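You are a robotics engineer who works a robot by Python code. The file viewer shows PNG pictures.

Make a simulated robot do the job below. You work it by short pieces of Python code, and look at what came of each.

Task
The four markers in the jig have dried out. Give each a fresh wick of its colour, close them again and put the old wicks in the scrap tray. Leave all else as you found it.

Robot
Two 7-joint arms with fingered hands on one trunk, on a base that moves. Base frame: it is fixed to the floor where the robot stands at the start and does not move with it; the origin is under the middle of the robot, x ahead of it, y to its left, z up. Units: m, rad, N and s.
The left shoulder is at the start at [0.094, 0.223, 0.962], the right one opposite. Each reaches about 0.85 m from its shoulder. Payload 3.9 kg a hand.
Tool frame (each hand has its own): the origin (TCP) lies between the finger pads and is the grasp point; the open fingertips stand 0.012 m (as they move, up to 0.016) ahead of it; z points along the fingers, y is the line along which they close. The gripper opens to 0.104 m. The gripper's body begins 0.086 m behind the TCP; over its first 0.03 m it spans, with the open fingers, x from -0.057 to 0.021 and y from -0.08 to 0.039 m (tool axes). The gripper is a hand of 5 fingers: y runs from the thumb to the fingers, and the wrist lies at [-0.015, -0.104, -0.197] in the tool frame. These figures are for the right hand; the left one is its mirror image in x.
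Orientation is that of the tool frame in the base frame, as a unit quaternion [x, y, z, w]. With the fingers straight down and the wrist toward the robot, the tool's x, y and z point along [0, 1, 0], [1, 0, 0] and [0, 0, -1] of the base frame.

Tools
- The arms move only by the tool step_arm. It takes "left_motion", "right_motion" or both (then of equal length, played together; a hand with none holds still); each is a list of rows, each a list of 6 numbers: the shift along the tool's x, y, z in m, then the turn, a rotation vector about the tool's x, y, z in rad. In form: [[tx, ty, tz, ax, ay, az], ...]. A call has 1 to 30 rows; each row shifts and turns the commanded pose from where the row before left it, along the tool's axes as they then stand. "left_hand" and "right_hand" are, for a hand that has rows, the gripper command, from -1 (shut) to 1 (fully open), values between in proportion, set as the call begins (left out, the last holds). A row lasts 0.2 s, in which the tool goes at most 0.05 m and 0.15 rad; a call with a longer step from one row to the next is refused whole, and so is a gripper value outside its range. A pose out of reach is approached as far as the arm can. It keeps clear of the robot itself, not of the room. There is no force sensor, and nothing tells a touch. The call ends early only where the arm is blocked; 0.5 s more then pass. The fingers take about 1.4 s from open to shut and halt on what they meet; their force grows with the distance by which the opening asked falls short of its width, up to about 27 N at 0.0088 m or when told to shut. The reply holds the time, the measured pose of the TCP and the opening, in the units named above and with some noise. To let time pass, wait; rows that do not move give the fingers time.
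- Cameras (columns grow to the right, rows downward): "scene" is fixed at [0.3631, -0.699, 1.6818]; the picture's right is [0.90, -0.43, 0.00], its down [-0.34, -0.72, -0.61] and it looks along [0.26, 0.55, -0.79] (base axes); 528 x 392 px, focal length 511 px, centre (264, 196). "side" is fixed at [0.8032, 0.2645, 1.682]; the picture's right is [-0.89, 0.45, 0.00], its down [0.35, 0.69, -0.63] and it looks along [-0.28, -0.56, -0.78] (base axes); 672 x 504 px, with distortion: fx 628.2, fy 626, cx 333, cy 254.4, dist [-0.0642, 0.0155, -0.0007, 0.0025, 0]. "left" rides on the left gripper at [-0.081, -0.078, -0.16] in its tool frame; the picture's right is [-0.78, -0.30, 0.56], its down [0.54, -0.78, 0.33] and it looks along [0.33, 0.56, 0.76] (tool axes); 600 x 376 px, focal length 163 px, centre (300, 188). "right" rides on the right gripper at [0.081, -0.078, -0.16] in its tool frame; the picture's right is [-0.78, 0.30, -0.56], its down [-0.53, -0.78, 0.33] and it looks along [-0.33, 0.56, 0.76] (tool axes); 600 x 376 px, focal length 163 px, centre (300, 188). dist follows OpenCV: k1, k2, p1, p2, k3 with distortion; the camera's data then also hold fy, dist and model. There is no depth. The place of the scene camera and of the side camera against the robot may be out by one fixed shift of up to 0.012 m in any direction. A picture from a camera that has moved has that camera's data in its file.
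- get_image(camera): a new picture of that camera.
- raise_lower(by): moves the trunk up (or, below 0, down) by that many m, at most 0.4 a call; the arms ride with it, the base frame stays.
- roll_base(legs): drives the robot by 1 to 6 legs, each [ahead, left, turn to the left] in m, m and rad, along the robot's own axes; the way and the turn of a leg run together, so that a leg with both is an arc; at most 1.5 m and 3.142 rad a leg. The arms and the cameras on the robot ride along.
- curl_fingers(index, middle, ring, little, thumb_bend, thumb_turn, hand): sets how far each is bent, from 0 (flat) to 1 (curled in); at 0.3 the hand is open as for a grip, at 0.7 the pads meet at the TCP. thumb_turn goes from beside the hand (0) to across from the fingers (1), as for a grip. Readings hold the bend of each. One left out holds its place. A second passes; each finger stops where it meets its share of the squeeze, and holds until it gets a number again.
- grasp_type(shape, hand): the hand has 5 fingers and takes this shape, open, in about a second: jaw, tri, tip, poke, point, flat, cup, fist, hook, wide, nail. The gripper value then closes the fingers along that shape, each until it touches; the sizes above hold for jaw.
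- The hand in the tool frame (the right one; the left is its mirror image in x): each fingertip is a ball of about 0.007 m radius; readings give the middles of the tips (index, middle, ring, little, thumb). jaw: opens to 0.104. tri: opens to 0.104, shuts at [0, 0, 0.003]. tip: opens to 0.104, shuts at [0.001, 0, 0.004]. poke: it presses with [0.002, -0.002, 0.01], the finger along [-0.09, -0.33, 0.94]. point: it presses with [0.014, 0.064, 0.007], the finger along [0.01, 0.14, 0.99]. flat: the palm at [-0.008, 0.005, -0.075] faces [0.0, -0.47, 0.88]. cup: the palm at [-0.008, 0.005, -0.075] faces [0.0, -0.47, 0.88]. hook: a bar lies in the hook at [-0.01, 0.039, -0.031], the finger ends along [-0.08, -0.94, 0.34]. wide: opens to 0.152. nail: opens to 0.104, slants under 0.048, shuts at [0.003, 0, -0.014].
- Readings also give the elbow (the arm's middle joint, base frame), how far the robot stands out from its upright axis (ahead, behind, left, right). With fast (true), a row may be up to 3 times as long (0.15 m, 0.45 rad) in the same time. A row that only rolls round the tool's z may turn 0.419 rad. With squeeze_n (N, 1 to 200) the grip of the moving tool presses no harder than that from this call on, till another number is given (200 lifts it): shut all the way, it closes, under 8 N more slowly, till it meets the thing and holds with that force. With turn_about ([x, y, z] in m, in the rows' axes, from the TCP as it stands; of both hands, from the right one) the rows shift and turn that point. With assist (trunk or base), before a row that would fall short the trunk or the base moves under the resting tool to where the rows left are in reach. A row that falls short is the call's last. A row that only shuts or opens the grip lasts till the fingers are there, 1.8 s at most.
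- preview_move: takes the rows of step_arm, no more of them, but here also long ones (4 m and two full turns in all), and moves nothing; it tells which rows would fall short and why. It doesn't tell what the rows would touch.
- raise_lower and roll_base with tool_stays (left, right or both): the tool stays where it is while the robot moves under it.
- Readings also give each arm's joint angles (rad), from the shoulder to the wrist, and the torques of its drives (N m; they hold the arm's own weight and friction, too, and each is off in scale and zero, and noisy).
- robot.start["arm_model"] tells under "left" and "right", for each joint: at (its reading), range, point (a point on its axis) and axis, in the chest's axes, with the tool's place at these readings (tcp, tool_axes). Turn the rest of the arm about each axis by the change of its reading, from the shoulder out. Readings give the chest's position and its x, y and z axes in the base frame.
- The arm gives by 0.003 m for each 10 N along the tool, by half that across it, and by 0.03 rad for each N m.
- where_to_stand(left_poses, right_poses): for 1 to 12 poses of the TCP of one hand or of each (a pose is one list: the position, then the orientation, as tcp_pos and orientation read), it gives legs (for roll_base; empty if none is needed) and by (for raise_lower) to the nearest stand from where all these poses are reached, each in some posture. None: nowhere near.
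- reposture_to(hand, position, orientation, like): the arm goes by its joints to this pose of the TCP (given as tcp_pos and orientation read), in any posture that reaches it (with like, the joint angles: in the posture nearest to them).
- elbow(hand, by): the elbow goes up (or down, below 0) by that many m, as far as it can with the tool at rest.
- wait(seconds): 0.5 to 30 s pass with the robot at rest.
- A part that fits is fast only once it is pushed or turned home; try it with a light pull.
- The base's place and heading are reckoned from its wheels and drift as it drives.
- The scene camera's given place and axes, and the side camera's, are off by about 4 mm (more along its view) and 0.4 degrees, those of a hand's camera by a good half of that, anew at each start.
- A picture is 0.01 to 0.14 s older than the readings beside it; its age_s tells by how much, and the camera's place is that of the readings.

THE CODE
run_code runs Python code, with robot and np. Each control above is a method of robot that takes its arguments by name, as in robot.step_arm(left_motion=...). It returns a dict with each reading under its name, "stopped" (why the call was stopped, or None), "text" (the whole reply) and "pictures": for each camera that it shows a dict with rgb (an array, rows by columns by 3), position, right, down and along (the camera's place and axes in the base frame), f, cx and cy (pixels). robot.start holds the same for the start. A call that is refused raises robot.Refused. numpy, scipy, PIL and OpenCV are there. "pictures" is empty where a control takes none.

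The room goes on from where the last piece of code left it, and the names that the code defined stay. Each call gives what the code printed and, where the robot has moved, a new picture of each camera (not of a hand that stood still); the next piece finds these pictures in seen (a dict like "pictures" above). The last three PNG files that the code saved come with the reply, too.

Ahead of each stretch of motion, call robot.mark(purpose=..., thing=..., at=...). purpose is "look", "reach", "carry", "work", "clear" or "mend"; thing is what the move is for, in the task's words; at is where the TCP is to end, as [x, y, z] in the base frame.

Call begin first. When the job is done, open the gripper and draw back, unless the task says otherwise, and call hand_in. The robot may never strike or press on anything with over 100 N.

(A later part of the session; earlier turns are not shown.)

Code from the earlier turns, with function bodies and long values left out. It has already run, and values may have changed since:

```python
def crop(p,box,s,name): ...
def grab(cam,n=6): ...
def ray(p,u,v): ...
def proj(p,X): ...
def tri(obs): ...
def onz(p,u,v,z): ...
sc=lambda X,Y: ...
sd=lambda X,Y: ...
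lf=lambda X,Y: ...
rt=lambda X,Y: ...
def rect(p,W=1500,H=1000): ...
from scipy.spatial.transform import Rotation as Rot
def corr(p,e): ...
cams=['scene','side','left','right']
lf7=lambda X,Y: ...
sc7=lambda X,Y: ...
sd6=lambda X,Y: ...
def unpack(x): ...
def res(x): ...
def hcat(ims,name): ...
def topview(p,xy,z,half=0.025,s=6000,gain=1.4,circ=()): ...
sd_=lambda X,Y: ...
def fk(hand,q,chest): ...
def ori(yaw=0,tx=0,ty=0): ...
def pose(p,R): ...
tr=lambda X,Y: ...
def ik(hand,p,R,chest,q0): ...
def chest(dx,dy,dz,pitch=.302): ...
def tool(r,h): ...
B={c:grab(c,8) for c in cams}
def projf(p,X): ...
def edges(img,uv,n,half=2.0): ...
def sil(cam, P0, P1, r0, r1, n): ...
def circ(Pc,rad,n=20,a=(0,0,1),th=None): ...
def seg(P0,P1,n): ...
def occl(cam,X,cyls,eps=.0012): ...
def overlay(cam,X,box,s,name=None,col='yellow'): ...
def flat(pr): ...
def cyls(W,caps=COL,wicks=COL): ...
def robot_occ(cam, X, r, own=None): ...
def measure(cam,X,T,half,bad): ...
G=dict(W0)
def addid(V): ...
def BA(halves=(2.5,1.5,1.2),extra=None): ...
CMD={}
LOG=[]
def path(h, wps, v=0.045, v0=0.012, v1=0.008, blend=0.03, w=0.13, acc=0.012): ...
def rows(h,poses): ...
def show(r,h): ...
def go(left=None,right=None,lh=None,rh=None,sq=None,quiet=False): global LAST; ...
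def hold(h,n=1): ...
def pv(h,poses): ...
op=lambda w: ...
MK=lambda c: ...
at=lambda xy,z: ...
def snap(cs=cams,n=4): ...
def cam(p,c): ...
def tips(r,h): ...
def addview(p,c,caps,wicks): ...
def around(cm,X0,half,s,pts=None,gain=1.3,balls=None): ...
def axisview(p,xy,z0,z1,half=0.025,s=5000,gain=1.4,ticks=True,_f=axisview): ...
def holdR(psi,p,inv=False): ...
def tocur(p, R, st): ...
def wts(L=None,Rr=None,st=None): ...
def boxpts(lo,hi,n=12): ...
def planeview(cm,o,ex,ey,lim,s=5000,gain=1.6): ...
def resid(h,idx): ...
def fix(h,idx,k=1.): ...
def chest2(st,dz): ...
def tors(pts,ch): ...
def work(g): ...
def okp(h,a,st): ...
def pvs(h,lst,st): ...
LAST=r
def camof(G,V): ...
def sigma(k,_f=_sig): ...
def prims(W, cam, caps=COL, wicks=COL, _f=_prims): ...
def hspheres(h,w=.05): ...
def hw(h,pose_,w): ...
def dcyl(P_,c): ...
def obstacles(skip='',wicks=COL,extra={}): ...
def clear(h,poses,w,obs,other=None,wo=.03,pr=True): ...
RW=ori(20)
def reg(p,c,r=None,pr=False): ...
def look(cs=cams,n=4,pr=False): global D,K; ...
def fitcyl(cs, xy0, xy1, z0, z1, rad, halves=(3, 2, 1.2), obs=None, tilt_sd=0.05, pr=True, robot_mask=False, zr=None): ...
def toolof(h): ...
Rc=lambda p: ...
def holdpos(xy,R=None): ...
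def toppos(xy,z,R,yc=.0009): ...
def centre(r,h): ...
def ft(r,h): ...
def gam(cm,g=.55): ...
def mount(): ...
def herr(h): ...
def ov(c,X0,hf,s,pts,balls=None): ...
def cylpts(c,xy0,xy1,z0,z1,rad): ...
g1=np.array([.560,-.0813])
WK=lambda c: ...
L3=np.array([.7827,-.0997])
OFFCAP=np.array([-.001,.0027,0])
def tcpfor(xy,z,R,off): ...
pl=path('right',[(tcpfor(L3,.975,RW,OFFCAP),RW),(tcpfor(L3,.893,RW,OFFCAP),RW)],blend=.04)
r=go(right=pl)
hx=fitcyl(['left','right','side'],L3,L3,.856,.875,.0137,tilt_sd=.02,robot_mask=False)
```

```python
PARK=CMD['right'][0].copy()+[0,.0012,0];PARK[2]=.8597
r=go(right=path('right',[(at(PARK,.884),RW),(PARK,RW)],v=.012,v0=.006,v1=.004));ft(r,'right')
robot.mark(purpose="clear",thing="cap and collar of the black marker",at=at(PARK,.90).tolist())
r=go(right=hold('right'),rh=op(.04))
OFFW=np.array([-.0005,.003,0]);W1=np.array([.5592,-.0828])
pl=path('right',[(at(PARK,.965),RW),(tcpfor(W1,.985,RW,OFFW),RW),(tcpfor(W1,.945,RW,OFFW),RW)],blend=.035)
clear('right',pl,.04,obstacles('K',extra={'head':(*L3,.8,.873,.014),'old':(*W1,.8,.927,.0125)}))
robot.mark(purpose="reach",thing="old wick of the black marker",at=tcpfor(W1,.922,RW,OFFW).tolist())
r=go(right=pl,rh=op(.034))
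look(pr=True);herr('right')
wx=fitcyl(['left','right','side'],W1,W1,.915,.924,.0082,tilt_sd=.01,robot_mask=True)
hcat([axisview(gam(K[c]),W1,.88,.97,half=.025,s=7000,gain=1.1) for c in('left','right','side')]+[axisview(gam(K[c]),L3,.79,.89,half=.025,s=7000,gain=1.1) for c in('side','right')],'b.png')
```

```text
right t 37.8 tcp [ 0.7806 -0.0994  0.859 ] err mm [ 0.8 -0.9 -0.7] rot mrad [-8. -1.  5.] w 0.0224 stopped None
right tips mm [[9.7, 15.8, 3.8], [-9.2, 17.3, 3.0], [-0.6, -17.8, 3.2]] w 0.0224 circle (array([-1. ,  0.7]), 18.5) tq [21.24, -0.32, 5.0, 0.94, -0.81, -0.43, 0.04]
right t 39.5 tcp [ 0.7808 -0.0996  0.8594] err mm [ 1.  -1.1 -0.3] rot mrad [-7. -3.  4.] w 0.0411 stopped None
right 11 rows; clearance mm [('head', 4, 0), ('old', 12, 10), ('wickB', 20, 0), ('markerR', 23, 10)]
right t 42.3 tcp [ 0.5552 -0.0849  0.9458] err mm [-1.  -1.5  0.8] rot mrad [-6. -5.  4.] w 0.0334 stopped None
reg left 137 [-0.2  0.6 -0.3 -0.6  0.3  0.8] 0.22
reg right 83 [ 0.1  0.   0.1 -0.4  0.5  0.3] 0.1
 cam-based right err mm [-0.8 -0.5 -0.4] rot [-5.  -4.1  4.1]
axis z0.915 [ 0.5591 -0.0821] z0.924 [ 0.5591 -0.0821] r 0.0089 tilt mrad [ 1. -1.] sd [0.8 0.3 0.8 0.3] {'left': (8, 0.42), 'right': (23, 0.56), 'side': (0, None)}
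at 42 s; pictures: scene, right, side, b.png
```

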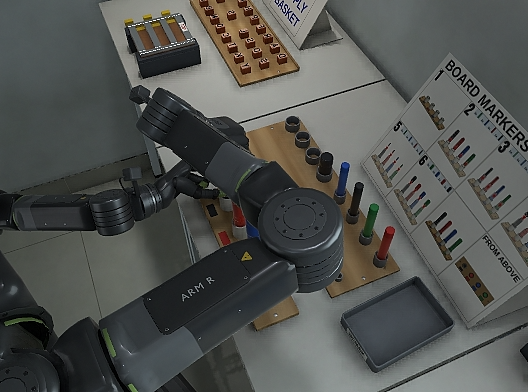

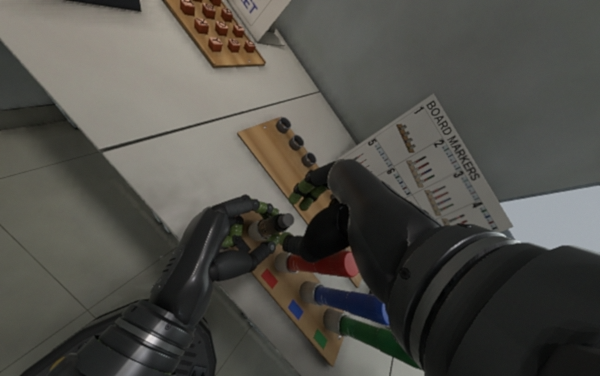

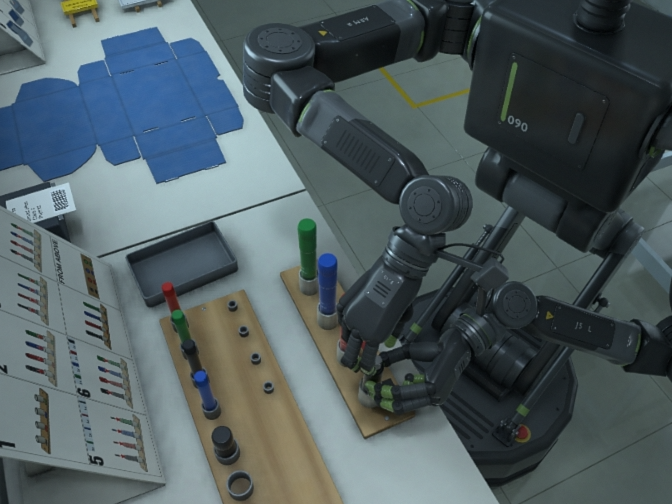

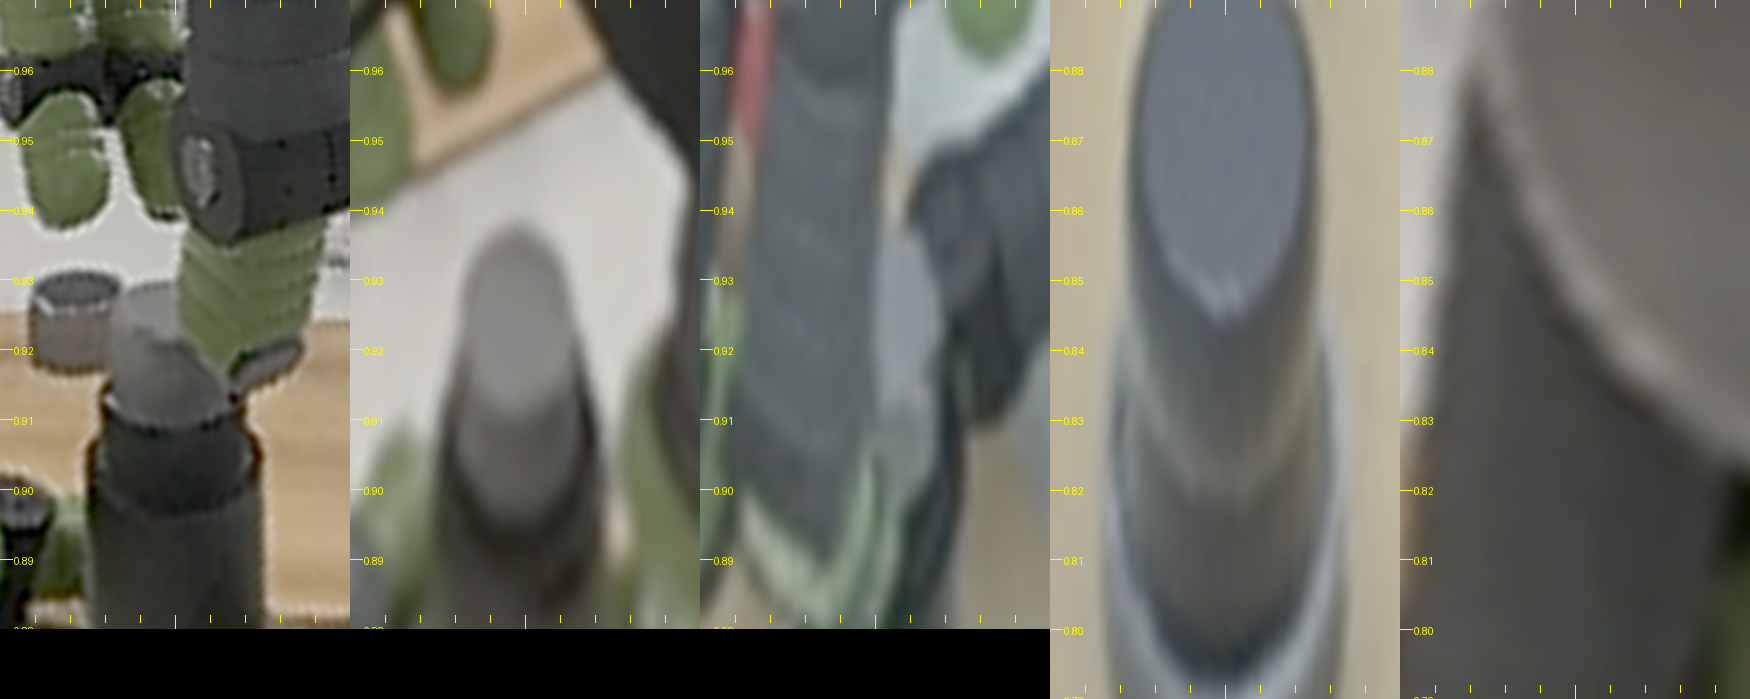

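```python
fix('right',range(len(LOG)-4,len(LOG)))
W1=np.array([.5592,-.0817])
r=go(right=path('right',[(tcpfor(W1,.9225,RW,OFFW)+[.0005,0,0],RW)],v=.012))
r=go(right=hold('right'),rh=op(.009));ft(r,'right')
robot.mark(purpose="work",thing="old wick of the black marker",at=at(CMD['right'][0],1.04).tolist())
r=go(right=path('right',[(CMD['right'][0]+[0,0,.025],RW)],v=.008,v0=.004,v1=.008));ft(r,'right');ft(r,'left')
look(['left','right','side'])
hcat([axisview(gam(K[c]),W1,.86,.98,half=.025,s=7000,gain=1.1) for c in('left','right','side')],'b.png')
```

```text
fix right [ 0.1 -1.  -0.3] [-6.6 -3.3  3.4] sd [0.8 0.4 0.6]
right t 43.2 tcp [ 0.5561 -0.0815  0.9233] err mm [-0.6  0.8  0.8] rot mrad [4. 2. 2.] w 0.0334 stopped None
right t 44.4 tcp [ 0.5564 -0.0813  0.9237] err mm [-0.3  1.   1.2] rot mrad [6. 1. 2.] w 0.0147 stopped None
right tips mm [[8.3, 9.6, 2.0], [-9.2, 14.9, 2.6], [1.3, -9.9, 0.2]] w 0.0147 circle (array([-3.3,  2.8]), 13.5) tq [16.41, -0.37, 5.88, 0.55, -0.89, 0.1, -0.01]
right t 45.7 tcp [ 0.5565 -0.0812  0.948 ] err mm [-0.2  1.1  0.5] rot mrad [ 4. -1. -4.] w 0.0114 stopped None
right tips mm [[7.9, 8.9, 2.8], [-9.7, 13.1, 4.0], [-0.1, -12.2, 1.9]] w 0.0114 circle (array([-3.3,  1.1]), 13.6) tq [17.01, 0.11, 6.37, 0.08, -1.09, 0.06, -0.05]
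left tips mm [[-8.2, 15.4, 3.4], [9.0, 15.2, 3.7], [0.1, -21.2, 3.1]] w 0.019 circle  tq [4.82, 1.12, 4.14, 4.96, -1.0, 0.39, -0.05]
at 46 s; pictures: scene, right, side, b.png
```

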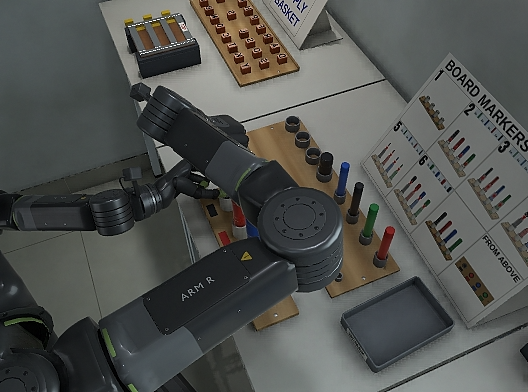

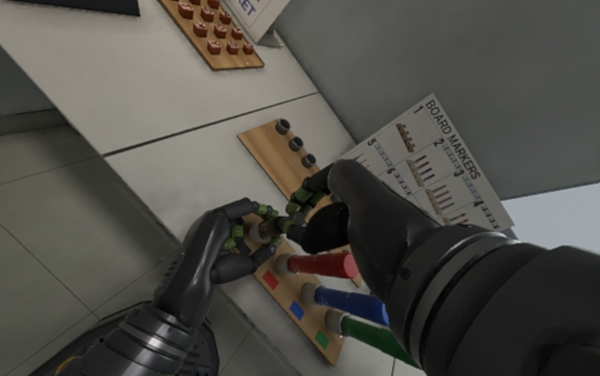

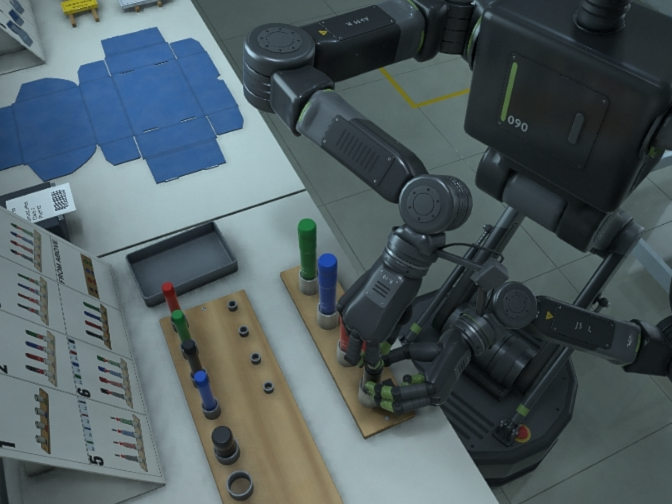

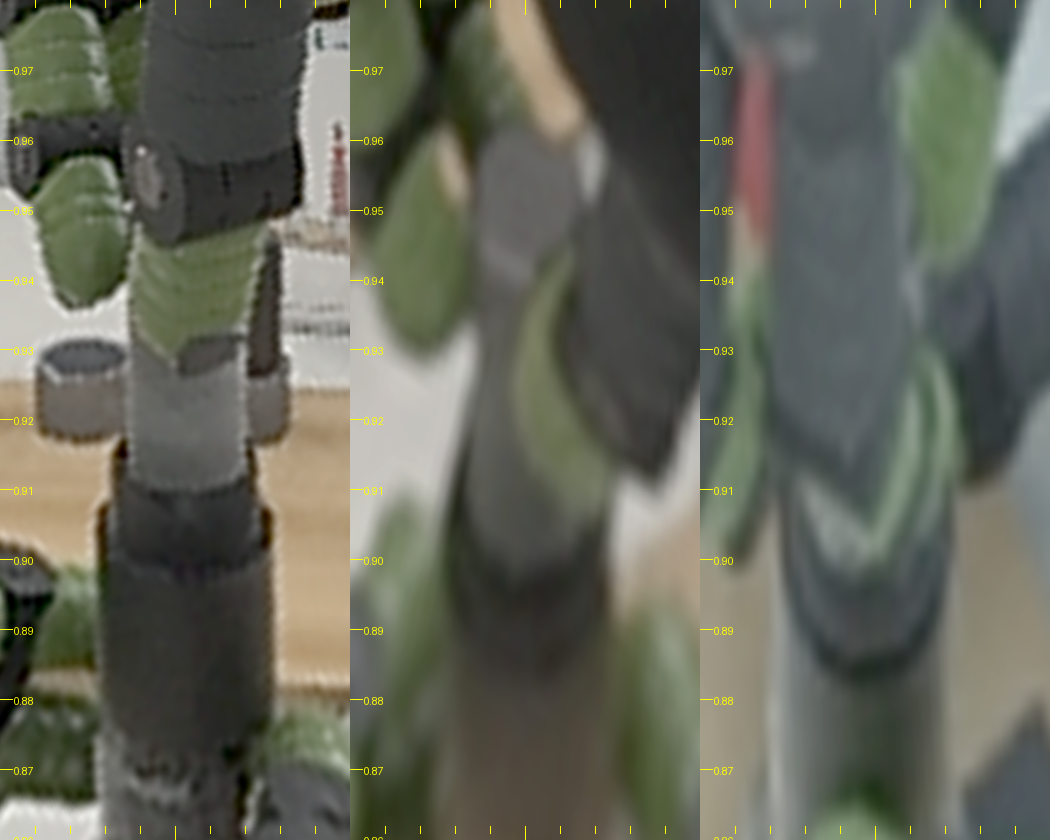

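```python
r=go(right=path('right',[(at(CMD['right'][0],1.04),RW)],v=.022,v0=.008));ft(r,'right');ft(r,'left')
look(pr=True);herr('right')
wx=fitcyl(['left','right','side'],W1,W1,.94,1.01,.0082,robot_mask=False,zr={'right':(.94,.99),'side':(.94,.985)})
hcat([axisview(gam(K[c]),W1,.86,1.06,half=.025,s=5000,gain=1.1) for c in('left','right','side','scene')],'b.png')
```

```text
right t 47.3 tcp [ 0.5557 -0.0823  1.0403] err mm [-1.  -0.   0.3] rot mrad [ 4. -1. -4.] w 0.0109 stopped None
right tips mm [[9.3, 9.0, 3.1], [-9.7, 13.1, 4.0], [-0.5, -13.3, 2.7]] w 0.0109 circle (array([-2.4,  0.8]), 14.3) tq [16.72, 0.99, 6.21, -0.14, -1.16, -0.14, 0.03]
left tips mm [[-8.7, 15.3, 4.0], [9.0, 15.2, 3.7], [-1.0, -20.8, 2.9]] w 0.019 circle  tq [5.6, 1.37, 4.05, 4.68, -0.88, 0.4, -0.06]
reg left 140 [-0.2  0.6 -0.3 -0.7  0.3  0.8] 0.21
reg right 133 [ 0.3  0.5  0.1 -1.5  1.  -0.4] 0.14
 cam-based right err mm [-1.1  1.   0.8] rot [ 3.6  0.8 -5.2]
axis z0.940 [ 0.5598 -0.0856] z1.010 [ 0.5601 -0.084 ] r 0.0082 tilt mrad [ 5. 22.] sd [0.3 0.2 0.7 0.2] {'left': (24, 0.22), 'right': (24, 0.17), 'side': (22, 0.3)}
at 47 s; pictures: scene, right, side, b.png
```

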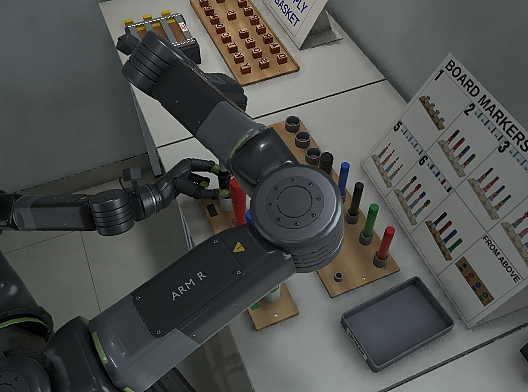

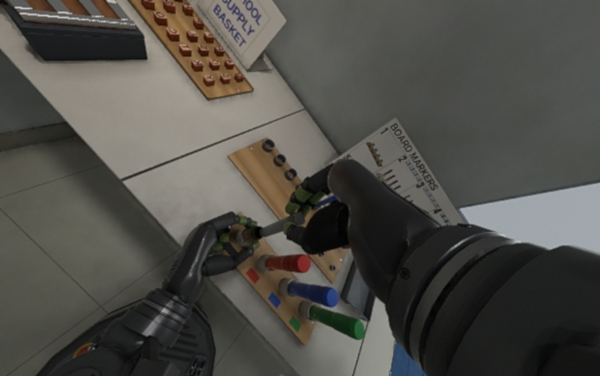

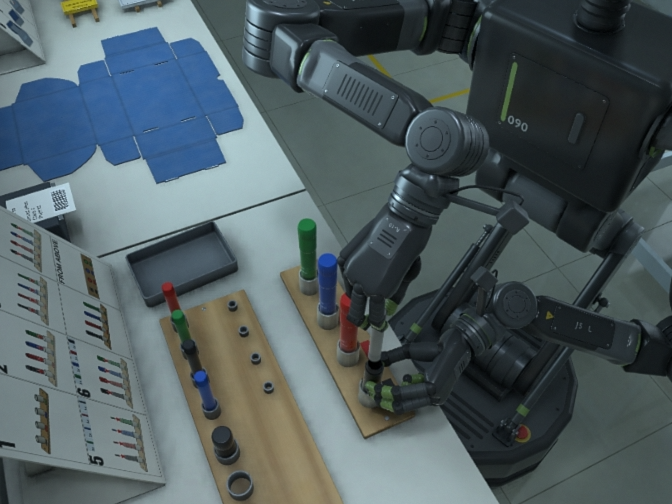

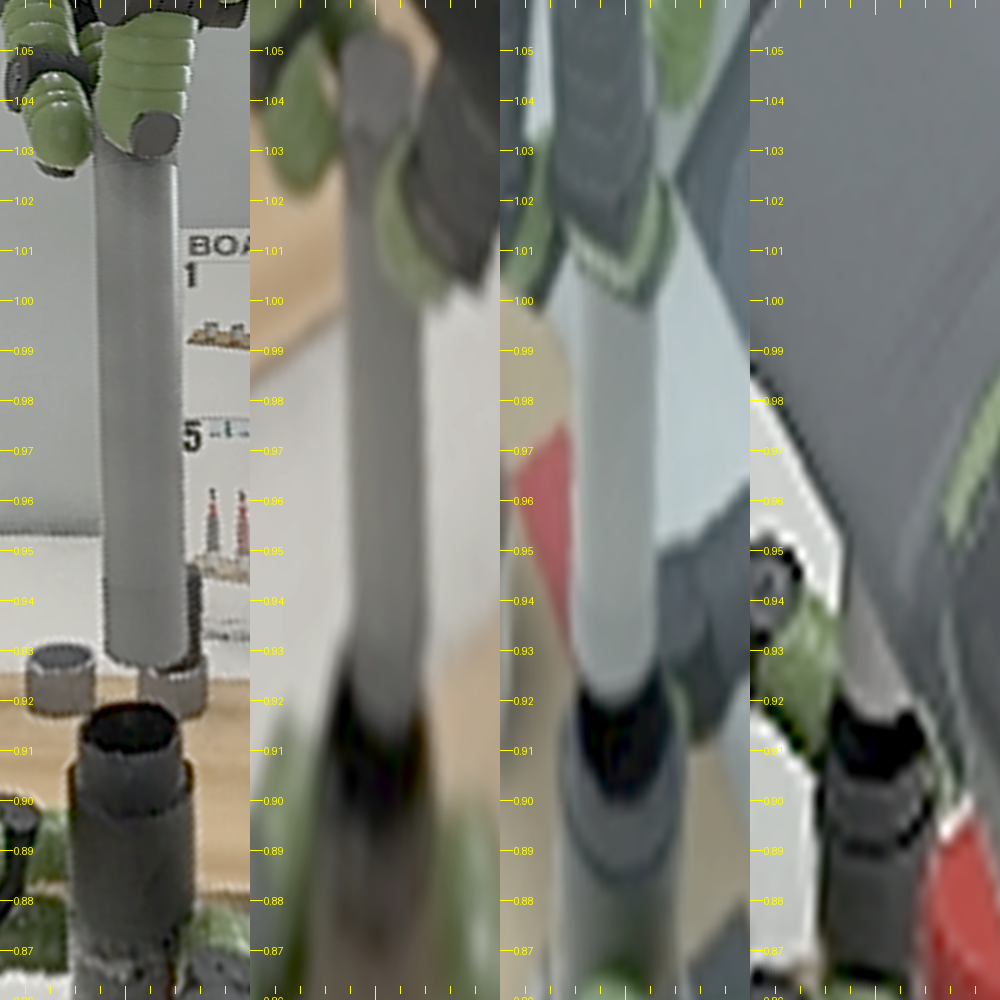

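```python
RT=ori(2.5,-55)
def traypose(y,off=np.array([-.003,.004,.110]),x=.785,z=.8125): return np.array([x,y+(x-.731)*.044,z])-RT@off
def wickclear(poses,obs,off=np.array([-.002,.003,0]),L=.111):
    best={}
    for i,(p,R) in enumerate(poses):
        P_=np.array([p+R@(off+[0,0,t]) for t in np.linspace(0,L-.006,10)])
        for k,c in obs.items():
            v=dcyl(P_,c).min()-.008
            if k not in best or v<best[k][0]:best[k]=(v,i)
    print('  wick clearance',[(k,round(float(v)*1e3),i) for k,(v,i) in sorted(best.items(),key=lambda a:a[1][0])[:3]])
def totray(y):
    p0=CMD['right'][0];pt=traypose(y)
    return path('right',[(np.array([.635,p0[1]-.02,1.045]),ori(17,-8)),(np.array([.685,pt[1],1.0]),RT),(pt,RT)],blend=.06,v1=.006)
pl=totray(-.485);OB=obstacles('K',extra={'head':(*L3,.8,.873,.014),'old':(*W1,.8,.914,.0125)})
clear('right',pl,.012,OB);wickclear(pl,OB);pv('right',pl)
ch=(np.array(LAST['chest position']),np.array(LAST['chest axes']).T);q=np.array(LAST['right_joint angles'])
for ps in pl[::3]+pl[-1:]:
    q,e,m_,pts=ik('right',ps[0],ps[1],ch,q);print(ps[0],q.round(2),pts[3],pts[5])
```

```text
right 16 rows; clearance mm [('table', 34, 15), ('markerG', 73, 7), ('markerR', 78, 3), ('markerB', 79, 5)]
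  wick clearance [('old', 16, 0), ('wickR', 31, 8), ('wickG', 48, 7)]
right hand would fall short: row 9, 10, 11, 12, 13, 14, 15 (row 9: joint 3, 5 at its end (1 is at the shoulder); short by 0.027 m and 0.07 rad; another posture of the arm reaches the last pose; with assist the robot looks for a place from which the rows are in reach)
right fingertips at the last pose, as now bent (base frame): [[0.699, -0.474, 0.877], [0.703, -0.492, 0.88], [0.639, -0.511, 0.901], [0.634, -0.523, 0.904], [0.687, -0.484, 0.859]]
[ 0.5739 -0.0866  1.0411] [ 2.06  0.25 -1.77  1.74 -1.86  1.35 -1.61] [ 0.5075 -0.4361  1.2729] [ 0.4746 -0.1372  1.2351]
[ 0.6406 -0.1449  1.04  ] [ 2.02  0.44 -1.82  1.86 -2.15  1.34 -1.55] [ 0.5159 -0.496   1.2541] [ 0.5026 -0.1968  1.2082]
[ 0.6578 -0.2764  1.0245] [ 1.87  0.85 -1.84  2.26 -2.67  1.47 -1.46] [ 0.4959 -0.6203  1.1943] [ 0.4752 -0.322   1.1453]
[ 0.6751 -0.4079  1.0089] [ 2.39  0.98 -2.57  2.37 -2.86  1.38 -1.15] [ 0.4355 -0.6753  1.2633] [ 0.4742 -0.412   1.1183]
[ 0.6884 -0.4836  0.9429] [ 2.17  0.91 -2.57  2.25 -2.86  1.6  -0.98] [ 0.4671 -0.6494  1.2375] [ 0.4957 -0.4065  1.0587]
[ 0.6926 -0.4837  0.8723] [ 1.85  0.66 -2.57  2.07 -2.86  1.82 -0.68] [ 0.5179 -0.5704  1.1855] [ 0.4962 -0.3712  0.9582]
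[ 0.6926 -0.4837  0.8723] [ 1.85  0.66 -2.57  2.07 -2.86  1.82 -0.68] [ 0.5179 -0.5704  1.1855] [ 0.4962 -0.3712  0.9582]
at 47 s; pictures: scene, side
```

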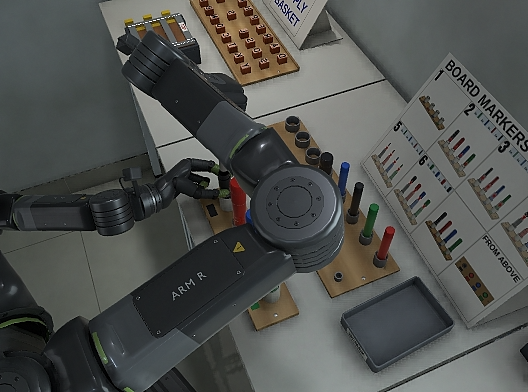

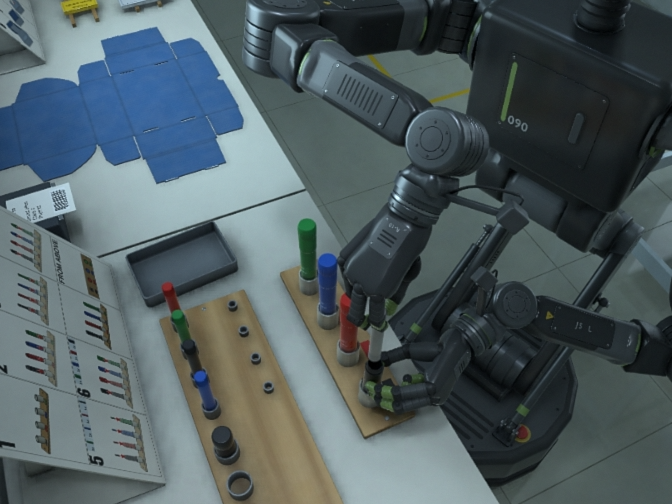

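```python
for th in(55,45):
  for rho in(-30,-50,-70,-90):
    RT=ori(2.5,-th)@Rot.from_euler('z',rho,degrees=True).as_matrix()
    for y in(-.485,-.425):
        pl=totray(y);q=np.array(LAST['right_joint angles'])
        for ps in pl[::2]+pl[-1:]: q,e,m_,pts=ik('right',ps[0],ps[1],ch,q)
        print(th,rho,y,len(pl),robot.preview_move(right_motion=rows('right',pl))['text'][:60].split('\n')[0],q.round(1),round(m_,2),clear('right',pl,.012,OB,pr=False)[:2])
```

```text
55 -30 -0.485 16 right hand would fall short: row 9, 10, 11, 12, 13, 14, 15,  [-0.3  0.8  0.2  2.  -2.9  0.2 -3. ] 0.0 [('table', 42, 15), ('markerG', 77, 7)]
55 -30 -0.425 15 right hand would fall short: row 8, 9, 10, 11, 12, 13, 14, 1 [-0.2  0.7  0.1  2.  -2.9  0.3 -3. ] 0.0 [('table', 42, 14), ('markerG', 72, 7)]
55 -50 -0.485 17 right hand would fall short: row 15, 16 (row 15: joint 5, 7  [-0.3  1.1  0.1  2.  -2.9  0.1 -3. ] 0.0 [('table', 39, 16), ('markerR', 79, 0)]
55 -50 -0.425 16 right hand would fall short: row 13, 14, 15 (row 13: joint 5 [-0.1  1.1 -0.1  2.  -2.9  0.3 -3. ] 0.0 [('table', 39, 15), ('markerG', 76, 7)]
55 -70 -0.485 18 right hand would fall short: row 16, 17, 18 (row 16: joint 3 [ 2.2  1.6 -2.6  2.  -2.8 -0.  -3. ] 0.0 [('table', 49, 17), ('markerR', 79, 0)]
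55 -70 -0.425 18 right hand would fall short: row 16, 17 (row 16: joint 5, 7  [ 0.3  1.4 -0.7  2.  -2.9  0.2 -3. ] 0.0 [('table', 49, 17), ('markerR', 78, 4)]
55 -90 -0.485 20 right hand would fall short: row 13, 14, 15, 16 (row 13: joi [ 2.1  1.4 -2.6  1.9 -2.9  0.  -3. ] 0.0 [('table', 49, 19), ('markerR', 79, 4)]
55 -90 -0.425 20 right hand would fall short: row 15, 16 (row 15: joint 3, 7  [ 2.   1.3 -2.5  2.  -2.9  0.1 -3. ] 0.0 [('table', 49, 19), ('markerR', 78, 4)]
45 -30 -0.485 16 every row is in reach [-0.2  0.8  0.1  2.1 -2.9  0.4 -2.9] 0.0 [('table', 61, 15), ('markerR', 78, 3)]
45 -30 -0.425 15 right hand would fall short: row 10, 11, 12, 13, 14, 15 (row [-0.   0.7  0.   2.1 -2.9  0.6 -3. ] 0.0 [('table', 61, 14), ('markerG', 71, 14)]
45 -50 -0.485 16 right hand would fall short: row 14, 15, 16 (row 14: joint 3 [ 2.2  1.6 -2.6  2.  -2.9  0.1 -2.6] 0.0 [('table', 63, 15), ('markerR', 79, 3)]
45 -50 -0.425 15 every row is in reach [ 0.   1.1 -0.2  2.1 -2.9  0.4 -2.9] 0.0 [('table', 63, 14), ('markerR', 79, 0)]
45 -70 -0.485 17 right hand would fall short: row 12, 13 (row 12: joint 7 at  [ 1.5  1.5 -1.9  1.9 -2.7  0.  -3. ] 0.0 [('table', 66, 16), ('markerR', 79, 0)]
45 -70 -0.425 17 every row is in reach [ 1.   1.4 -1.4  2.  -2.8  0.2 -2.9] 0.07 [('table', 66, 16), ('markerR', 79, 0)]
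45 -90 -0.485 19 right hand would fall short: row 12, 13, 14, 15 (row 12: joi [ 2.1  1.4 -2.6  1.9 -2.9 -0.  -3. ] 0.0 [('table', 64, 18), ('markerR', 79, 0)]
45 -90 -0.425 19 right hand would fall short: row 13, 14, 15 (row 13: joint 3 [ 2.1  1.3 -2.6  1.9 -2.8  0.1 -3. ] 0.0 [('table', 64, 18), ('markerR', 79, 4)]
at 47 s; pictures: scene, side
```

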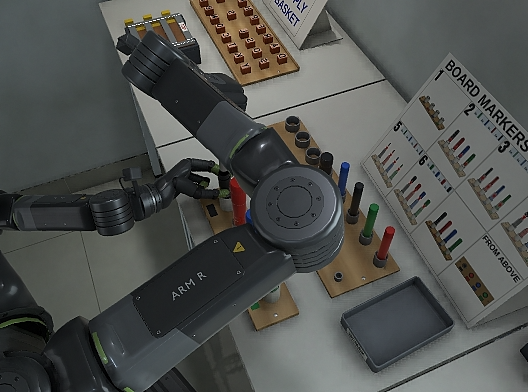

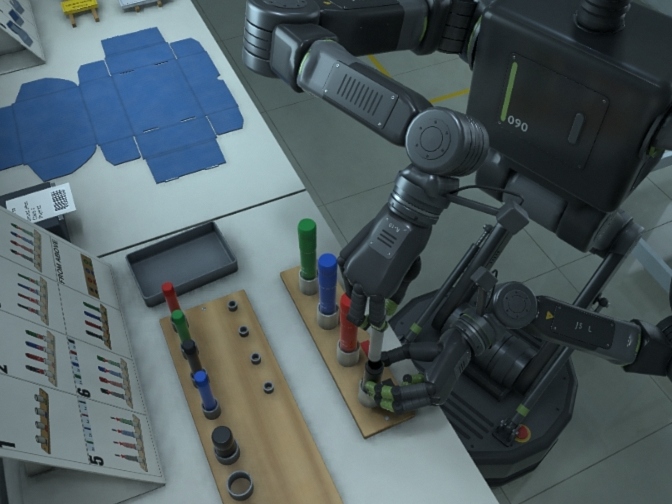

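```python
for th,rho in[(45,40),(45,70),(40,0),(40,30),(35,-15),(35,0),(35,20),(30,-15),(30,0),(30,20)]:
    RT=ori(2.5,-th)@Rot.from_euler('z',rho,degrees=True).as_matrix()
    for y in(-.485,-.425):
        pl=totray(y);q=np.array(LAST['right_joint angles']);mm=9
        for ps in pl[::2]+pl[-1:]: q,e,m_,pts=ik('right',ps[0],ps[1],ch,q);mm=min(mm,m_)
        print(th,rho,y,len(pl),robot.preview_move(right_motion=rows('right',pl))['text'][:40].split('\n')[0],q.round(1),round(mm,2))
```

```text
45 40 -0.485 17 right hand would fall short: row 14, 15, [ 1.9  0.8 -2.6  2.1 -2.9  1.7 -0.2] 0.0
45 40 -0.425 16 every row is in reach [ 1.9  0.7 -2.6  2.1 -2.9  1.7 -0.2] 0.0
45 70 -0.485 20 every row is in reach [ 1.7  1.  -2.2  2.  -2.7  1.8 -0.1] 0.11
45 70 -0.425 20 every row is in reach [ 1.8  0.7 -2.3  2.  -2.5  1.8  0.1] 0.18
40 0 -0.485 15 right hand would fall short: row 10, 11, [ 0.   0.3  0.3  2.1 -2.9  0.8 -3. ] 0.0
40 0 -0.425 14 right hand would fall short: row 9, 10,  [ 2.1  0.8 -2.6  2.1 -2.9  1.3 -1. ] 0.0
40 30 -0.485 16 right hand would fall short: row 13, 14, [ 2.   0.9 -2.6  2.1 -2.9  1.5 -0.5] 0.0
40 30 -0.425 15 right hand would fall short: row 14 (row [ 1.9  0.7 -2.6  2.1 -2.9  1.6 -0.4] 0.0
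35 -15 -0.485 15 right hand would fall short: row 11 (row [-0.   0.8  0.1  2.1 -2.9  0.8 -2.7] 0.0
35 -15 -0.425 14 right hand would fall short: row 10, 11, [ 0.1  0.5  0.1  2.1 -2.9  0.9 -3. ] 0.0
35 0 -0.485 15 right hand would fall short: row 11, 12, [ 0.1  0.4  0.3  2.1 -2.9  1.  -3. ] 0.0
35 0 -0.425 14 right hand would fall short: row 10, 11, [ 2.1  0.9 -2.6  2.1 -2.9  1.2 -1. ] 0.0
35 20 -0.485 16 right hand would fall short: row 13, 14, [ 2.1  1.  -2.6  2.1 -2.9  1.3 -0.8] 0.0
35 20 -0.425 15 right hand would fall short: row 13, 14  [ 2.   0.8 -2.6  2.1 -2.9  1.4 -0.6] 0.0
30 -15 -0.485 15 every row is in reach [ 0.1  1.1 -0.2  2.  -2.8  0.8 -2.4] 0.02
30 -15 -0.425 14 right hand would fall short: row 13, 14  [ 0.2  0.6  0.   2.1 -2.9  1.1 -2.9] 0.0
30 0 -0.485 15 right hand would fall short: row 12, 13, [ 0.1  0.6  0.2  2.1 -2.9  1.1 -2.8] 0.0
30 0 -0.425 14 right hand would fall short: row 11, 12, [ 2.1  1.  -2.6  2.1 -2.9  1.1 -1.1] 0.0
30 20 -0.485 16 right hand would fall short: row 14, 15  [ 2.1  1.1 -2.6  2.1 -2.9  1.2 -0.9] 0.0
30 20 -0.425 14 every row is in reach [ 2.   0.9 -2.5  2.1 -2.9  1.3 -0.8] 0.0
at 47 s; pictures: scene, side
```

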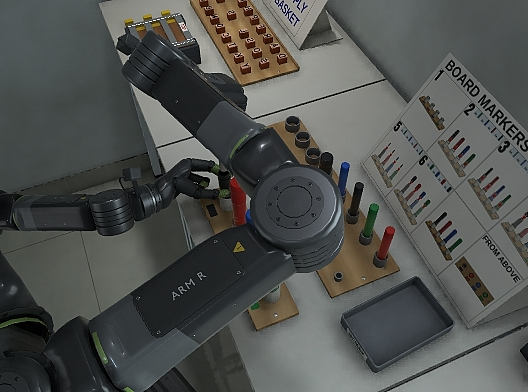

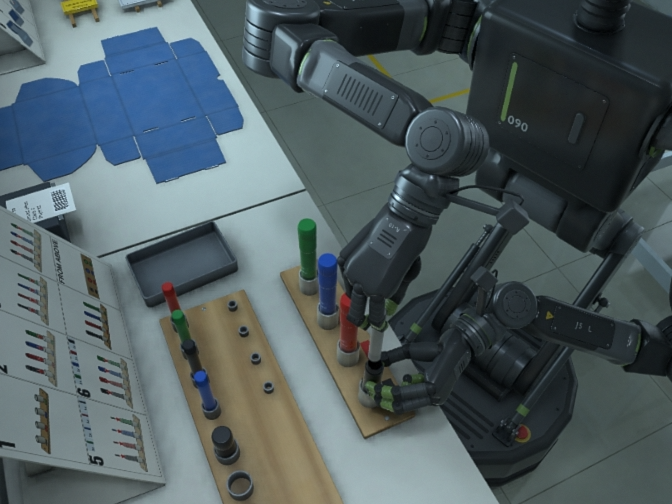

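```python
def totray(y,x=.680):
    p0=CMD['right'][0];pt=traypose(y,x=x)
    return path('right',[(np.array([.665,p0[1]-.03,1.045]),RW),(np.array([pt[0]-.01,pt[1]+.01,1.0]),RT),(pt,RT)],blend=.07,v1=.006)
for th,rho in[(30,0),(30,-20),(30,-45),(40,0),(40,-20),(40,-45),(40,30),(50,0),(50,-30),(50,-60)]:
    RT=ori(2.5,th)@Rot.from_euler('z',rho,degrees=True).as_matrix()
    for y in(-.485,-.425):
        pl=totray(y);q=np.array(LAST['right_joint angles']);mm=9
        for ps in pl[::2]+pl[-1:]: q,e,m_,pts=ik('right',ps[0],ps[1],ch,q);mm=min(mm,m_)
        print(th,rho,y,len(pl),robot.preview_move(right_motion=rows('right',pl))['text'][:40].split('\n')[0],q.round(1),round(mm,2),pts[5])
```

```text
30 0 -0.485 15 every row is in reach [ 1.7  1.  -1.6  1.3 -1.6  1.4 -2.6] 0.43 [ 0.7402 -0.4967  1.1328]
30 0 -0.425 14 every row is in reach [ 1.7  0.9 -1.7  1.3 -1.6  1.4 -2.5] 0.49 [ 0.7402 -0.4367  1.1328]
30 -20 -0.485 15 every row is in reach [ 1.5  1.  -1.5  1.2 -1.5  1.4 -3. ] 0.01 [ 0.751  -0.5326  1.1275]
30 -20 -0.425 14 every row is in reach [ 1.6  0.9 -1.5  1.2 -1.5  1.4 -2.9] 0.13 [ 0.751  -0.4726  1.1275]
30 -45 -0.485 16 right hand would fall short: row 11, 12, [ 1.3  1.1 -1.1  1.4 -1.6  1.4 -3. ] 0.0 [ 0.7145 -0.5284  1.129 ]
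30 -45 -0.425 15 right hand would fall short: row 10, 11, [ 1.3  1.  -1.1  1.3 -1.6  1.4 -3. ] 0.0 [ 0.7267 -0.4828  1.1258]
40 0 -0.485 16 every row is in reach [ 1.6  0.8 -1.7  0.9 -1.5  1.5 -2.8] 0.23 [ 0.7948 -0.4943  1.1176]
40 0 -0.425 15 every row is in reach [ 1.6  0.7 -1.7  0.9 -1.5  1.5 -2.7] 0.33 [ 0.7948 -0.4343  1.1176]
40 -20 -0.485 16 right hand would fall short: row 13, 14, [ 1.4  0.9 -1.3  0.9 -1.6  1.6 -3. ] 0.0 [ 0.7841 -0.5227  1.1153]
40 -20 -0.425 15 right hand would fall short: row 14 (row [ 1.5  0.7 -1.3  0.8 -1.6  1.6 -3. ] 0.0 [ 0.798  -0.4688  1.1122]
40 -45 -0.485 16 right hand would fall short: row 10, 11, [ 1.3  1.  -1.   1.2 -1.6  1.5 -3. ] 0.0 [ 0.7472 -0.5306  1.1175]
40 -45 -0.425 15 right hand would fall short: row 10, 11, [ 1.3  0.8 -1.1  1.1 -1.6  1.5 -3. ] 0.0 [ 0.7583 -0.4836  1.1135]
40 30 -0.485 17 every row is in reach [ 1.7  0.7 -1.9  0.8 -1.6  1.7 -2.3] 0.22 [ 0.7989 -0.4382  1.1121]
40 30 -0.425 17 every row is in reach [ 1.7  0.5 -1.9  0.8 -1.6  1.7 -2.2] 0.21 [ 0.7989 -0.3782  1.1121]
50 0 -0.485 17 right hand would fall short: row 15 (row [ 1.5  0.5 -1.5  0.4 -1.6  1.7 -3. ] 0.0 [ 0.8317 -0.4907  1.0966]
50 0 -0.425 16 right hand would fall short: row 14, 16  [ 1.5  0.4 -1.5  0.2 -1.6  1.7 -3. ] 0.0 [ 0.8352 -0.4326  1.0957]
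50 -30 -0.485 17 right hand would fall short: row 11, 12, [ 1.4  0.8 -1.2  0.9 -1.6  1.6 -3. ] 0.0 [ 0.7901 -0.5254  1.0998]
50 -30 -0.425 16 right hand would fall short: row 11, 12, [ 1.4  0.7 -1.2  0.8 -1.6  1.6 -3. ] 0.0 [ 0.8009 -0.4753  1.096 ]
50 -60 -0.485 17 right hand would fall short: row 10, 11, [ 1.1  0.9 -0.8  1.1 -1.6  1.7 -3. ] 0.0 [ 0.7586 -0.5458  1.0998]
50 -60 -0.425 17 right hand would fall short: row 10, 11, [ 1.2  0.8 -0.8  1.1 -1.6  1.7 -3. ] 0.0 [ 0.7676 -0.499   1.0948]
at 47 s; pictures: scene, side
```

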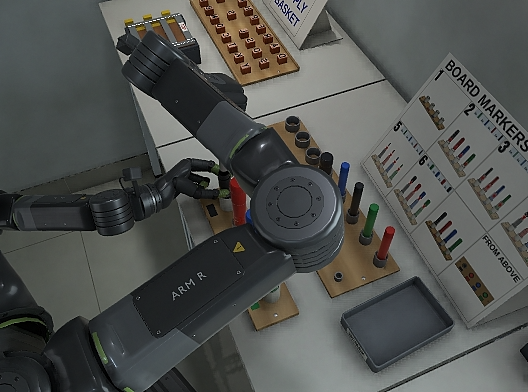

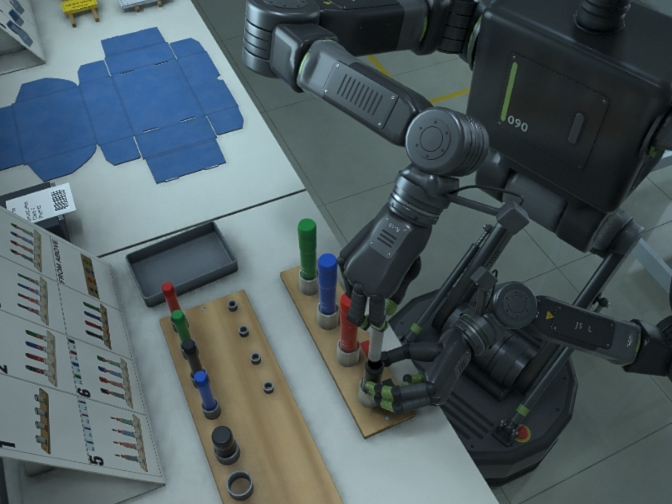

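```python
RT=ori(2.5,40)
def traypose(y,off=np.array([-.003,.004,.110]),x=.68,z=.8105): return np.array([x,y+(x-.731)*.044,z])-RT@off
pl=totray(-.485)
clear('right',pl,.012,OB);wickclear(pl,OB);pv('right',pl)
robot.mark(purpose="carry",thing="old wick of the black marker, to the scrap tray",at=pl[-1][0].tolist())
r=go(right=pl);ft(r,'right')
look()
hcat([around(gam(K[c],.7),[.72,-.47,.83],hf,s,gain=1.1) for c,hf,s in(('side',75,4),('right',60,5),('scene',60,5))],'a.png')
```

```text
right 16 rows; clearance mm [('table', 70, 15), ('markerR', 78, 0), ('wickR', 90, 9), ('wickG', 103, 8)]
  wick clearance [('old', 15, 0), ('markerR', 51, 0), ('wickR', 81, 8)]
every row is in reach
right fingertips at the last pose, as now bent (base frame): [[0.751, -0.472, 0.888], [0.754, -0.49, 0.885], [0.782, -0.505, 0.947], [0.786, -0.517, 0.952], [0.735, -0.482, 0.902]]
right t 51.8 tcp [ 0.7468 -0.4821  0.8968] err mm [-0.6 -0.8 -0.5] rot mrad [ 2.  2. -2.] w 0.0102 stopped None
right tips mm [[9.3, 9.0, 3.1], [-9.7, 13.1, 4.0], [-0.5, -13.3, 2.7]] w 0.0102 circle (array([-2.4,  0.8]), 14.3) tq [18.04, -0.33, 4.8, 0.62, 0.05, 0.0, -0.05]
at 52 s; pictures: scene, right, side, a.png
```

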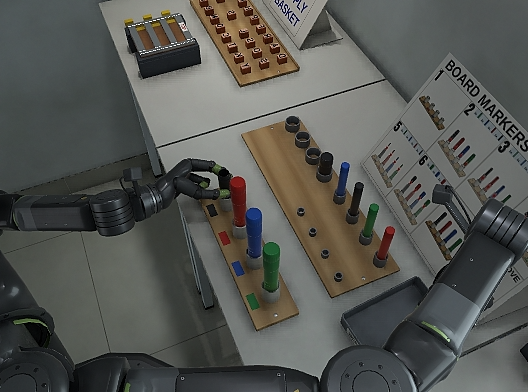

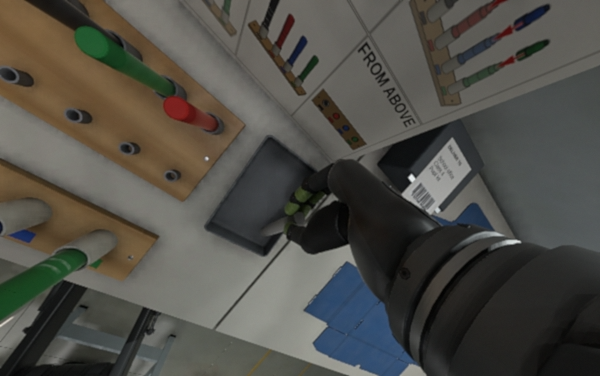

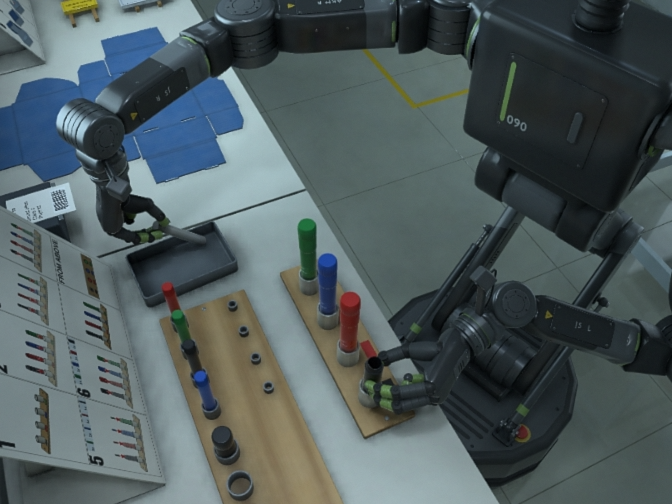

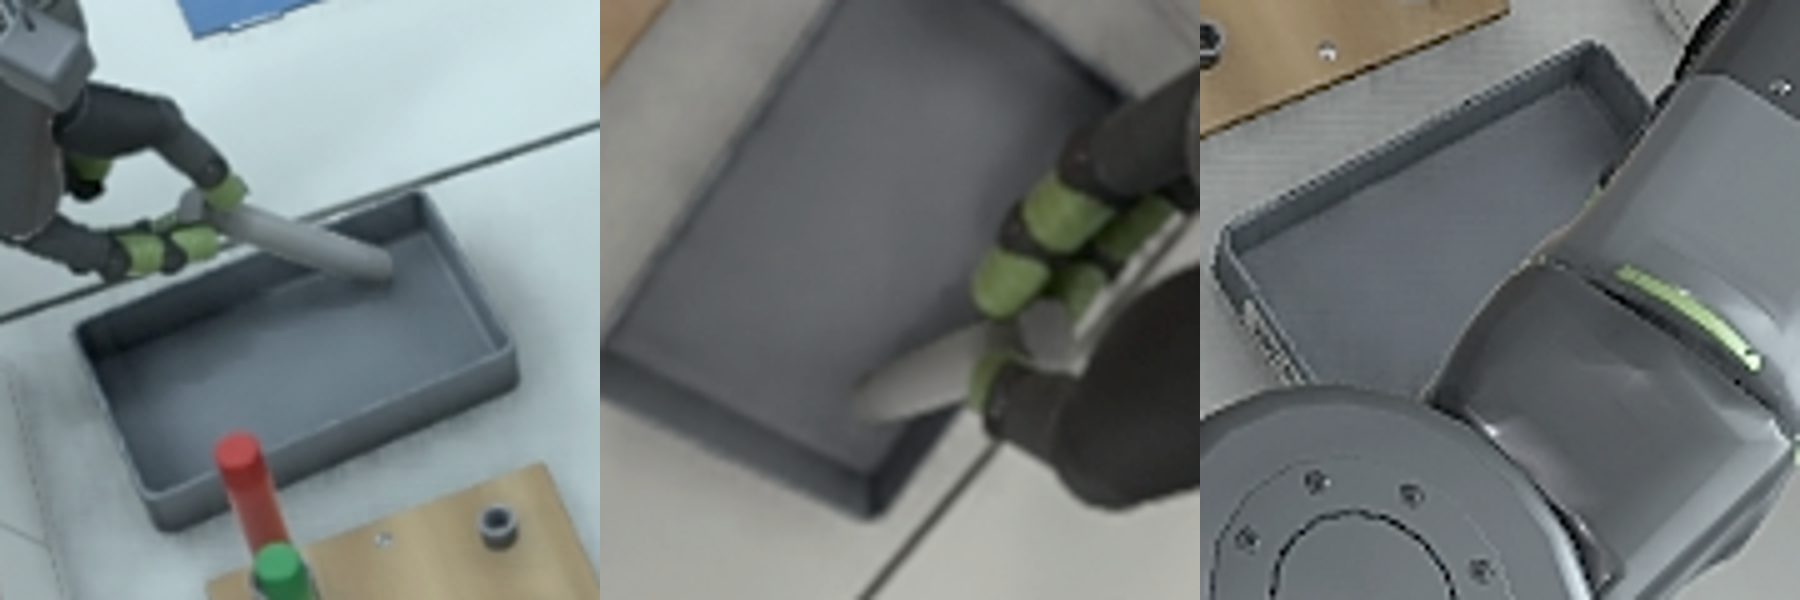

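```python
robot.mark(purpose="clear",thing="old wick of the black marker",at=(CMD['right'][0]-.04*RT[:,2]).tolist())
r=go(right=hold('right'),rh=op(.034))
OFFW=np.array([-.001,.003,0])
def tofresh(c):
    p0=CMD['right'][0]
    return path('right',[(p0-.05*RT[:,2]+[0,0,.03],RT),(tcpfor(WK(c),.975,RW,OFFW),RW),(tcpfor(WK(c),.937,RW,OFFW),RW)],blend=.03)
pl=tofresh('K');clear('right',pl,.034,OB)
robot.mark(purpose="reach",thing="fresh black wick",at=tcpfor(WK('K'),.913,RW,OFFW).tolist())
r=go(right=pl)
look(pr=True);herr('right')
wx=fitcyl(cams,WK('K'),WK('K'),.85,.91,.008,robot_mask=True,obs=[v for k,v in OB.items() if k!='wickK'])
hcat([around(gam(K['side'],.7),[.72,-.47,.83],70,4,gain=1.1)]+[axisview(gam(K[c]),WK('K'),.80,.96,half=.025,s=4000,gain=1.1) for c in cams],'a.png')
```

```text
right t 53.6 tcp [ 0.7468 -0.482   0.8968] err mm [-0.6 -0.7 -0.5] rot mrad [1. 1. 1.] w 0.0337 stopped None
right 11 rows; clearance mm [('wickK', 14, 10), ('wickB', 30, 10), ('wickR', 37, 5), ('wickG', 40, 10)]
right t 57.0 tcp [ 0.7747 -0.2234  0.9362] err mm [-0.2  1.  -0.8] rot mrad [-0.  3. -8.] w 0.0337 stopped None
reg left 146 [ 0.6  1.4  1.3  1.2  1.3 -0.4] 0.25
reg right 72 [ 0.7  0.  -0.4 -0.7  0.9  0.5] 0.16
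 cam-based right err mm [ 0.7  0.7 -0.8] rot [-1.4  2.  -6.3]
axis z0.850 [ 0.7786 -0.2246] z0.910 [ 0.7774 -0.2238] r 0.0075 tilt mrad [-19.  12.] sd [0.4 0.3 0.5 0.4] {'scene': (0, None), 'side': (18, 0.43), 'left': (12, 0.14), 'right': (20, 0.06)}
at 57 s; pictures: scene, right, side, a.png
```

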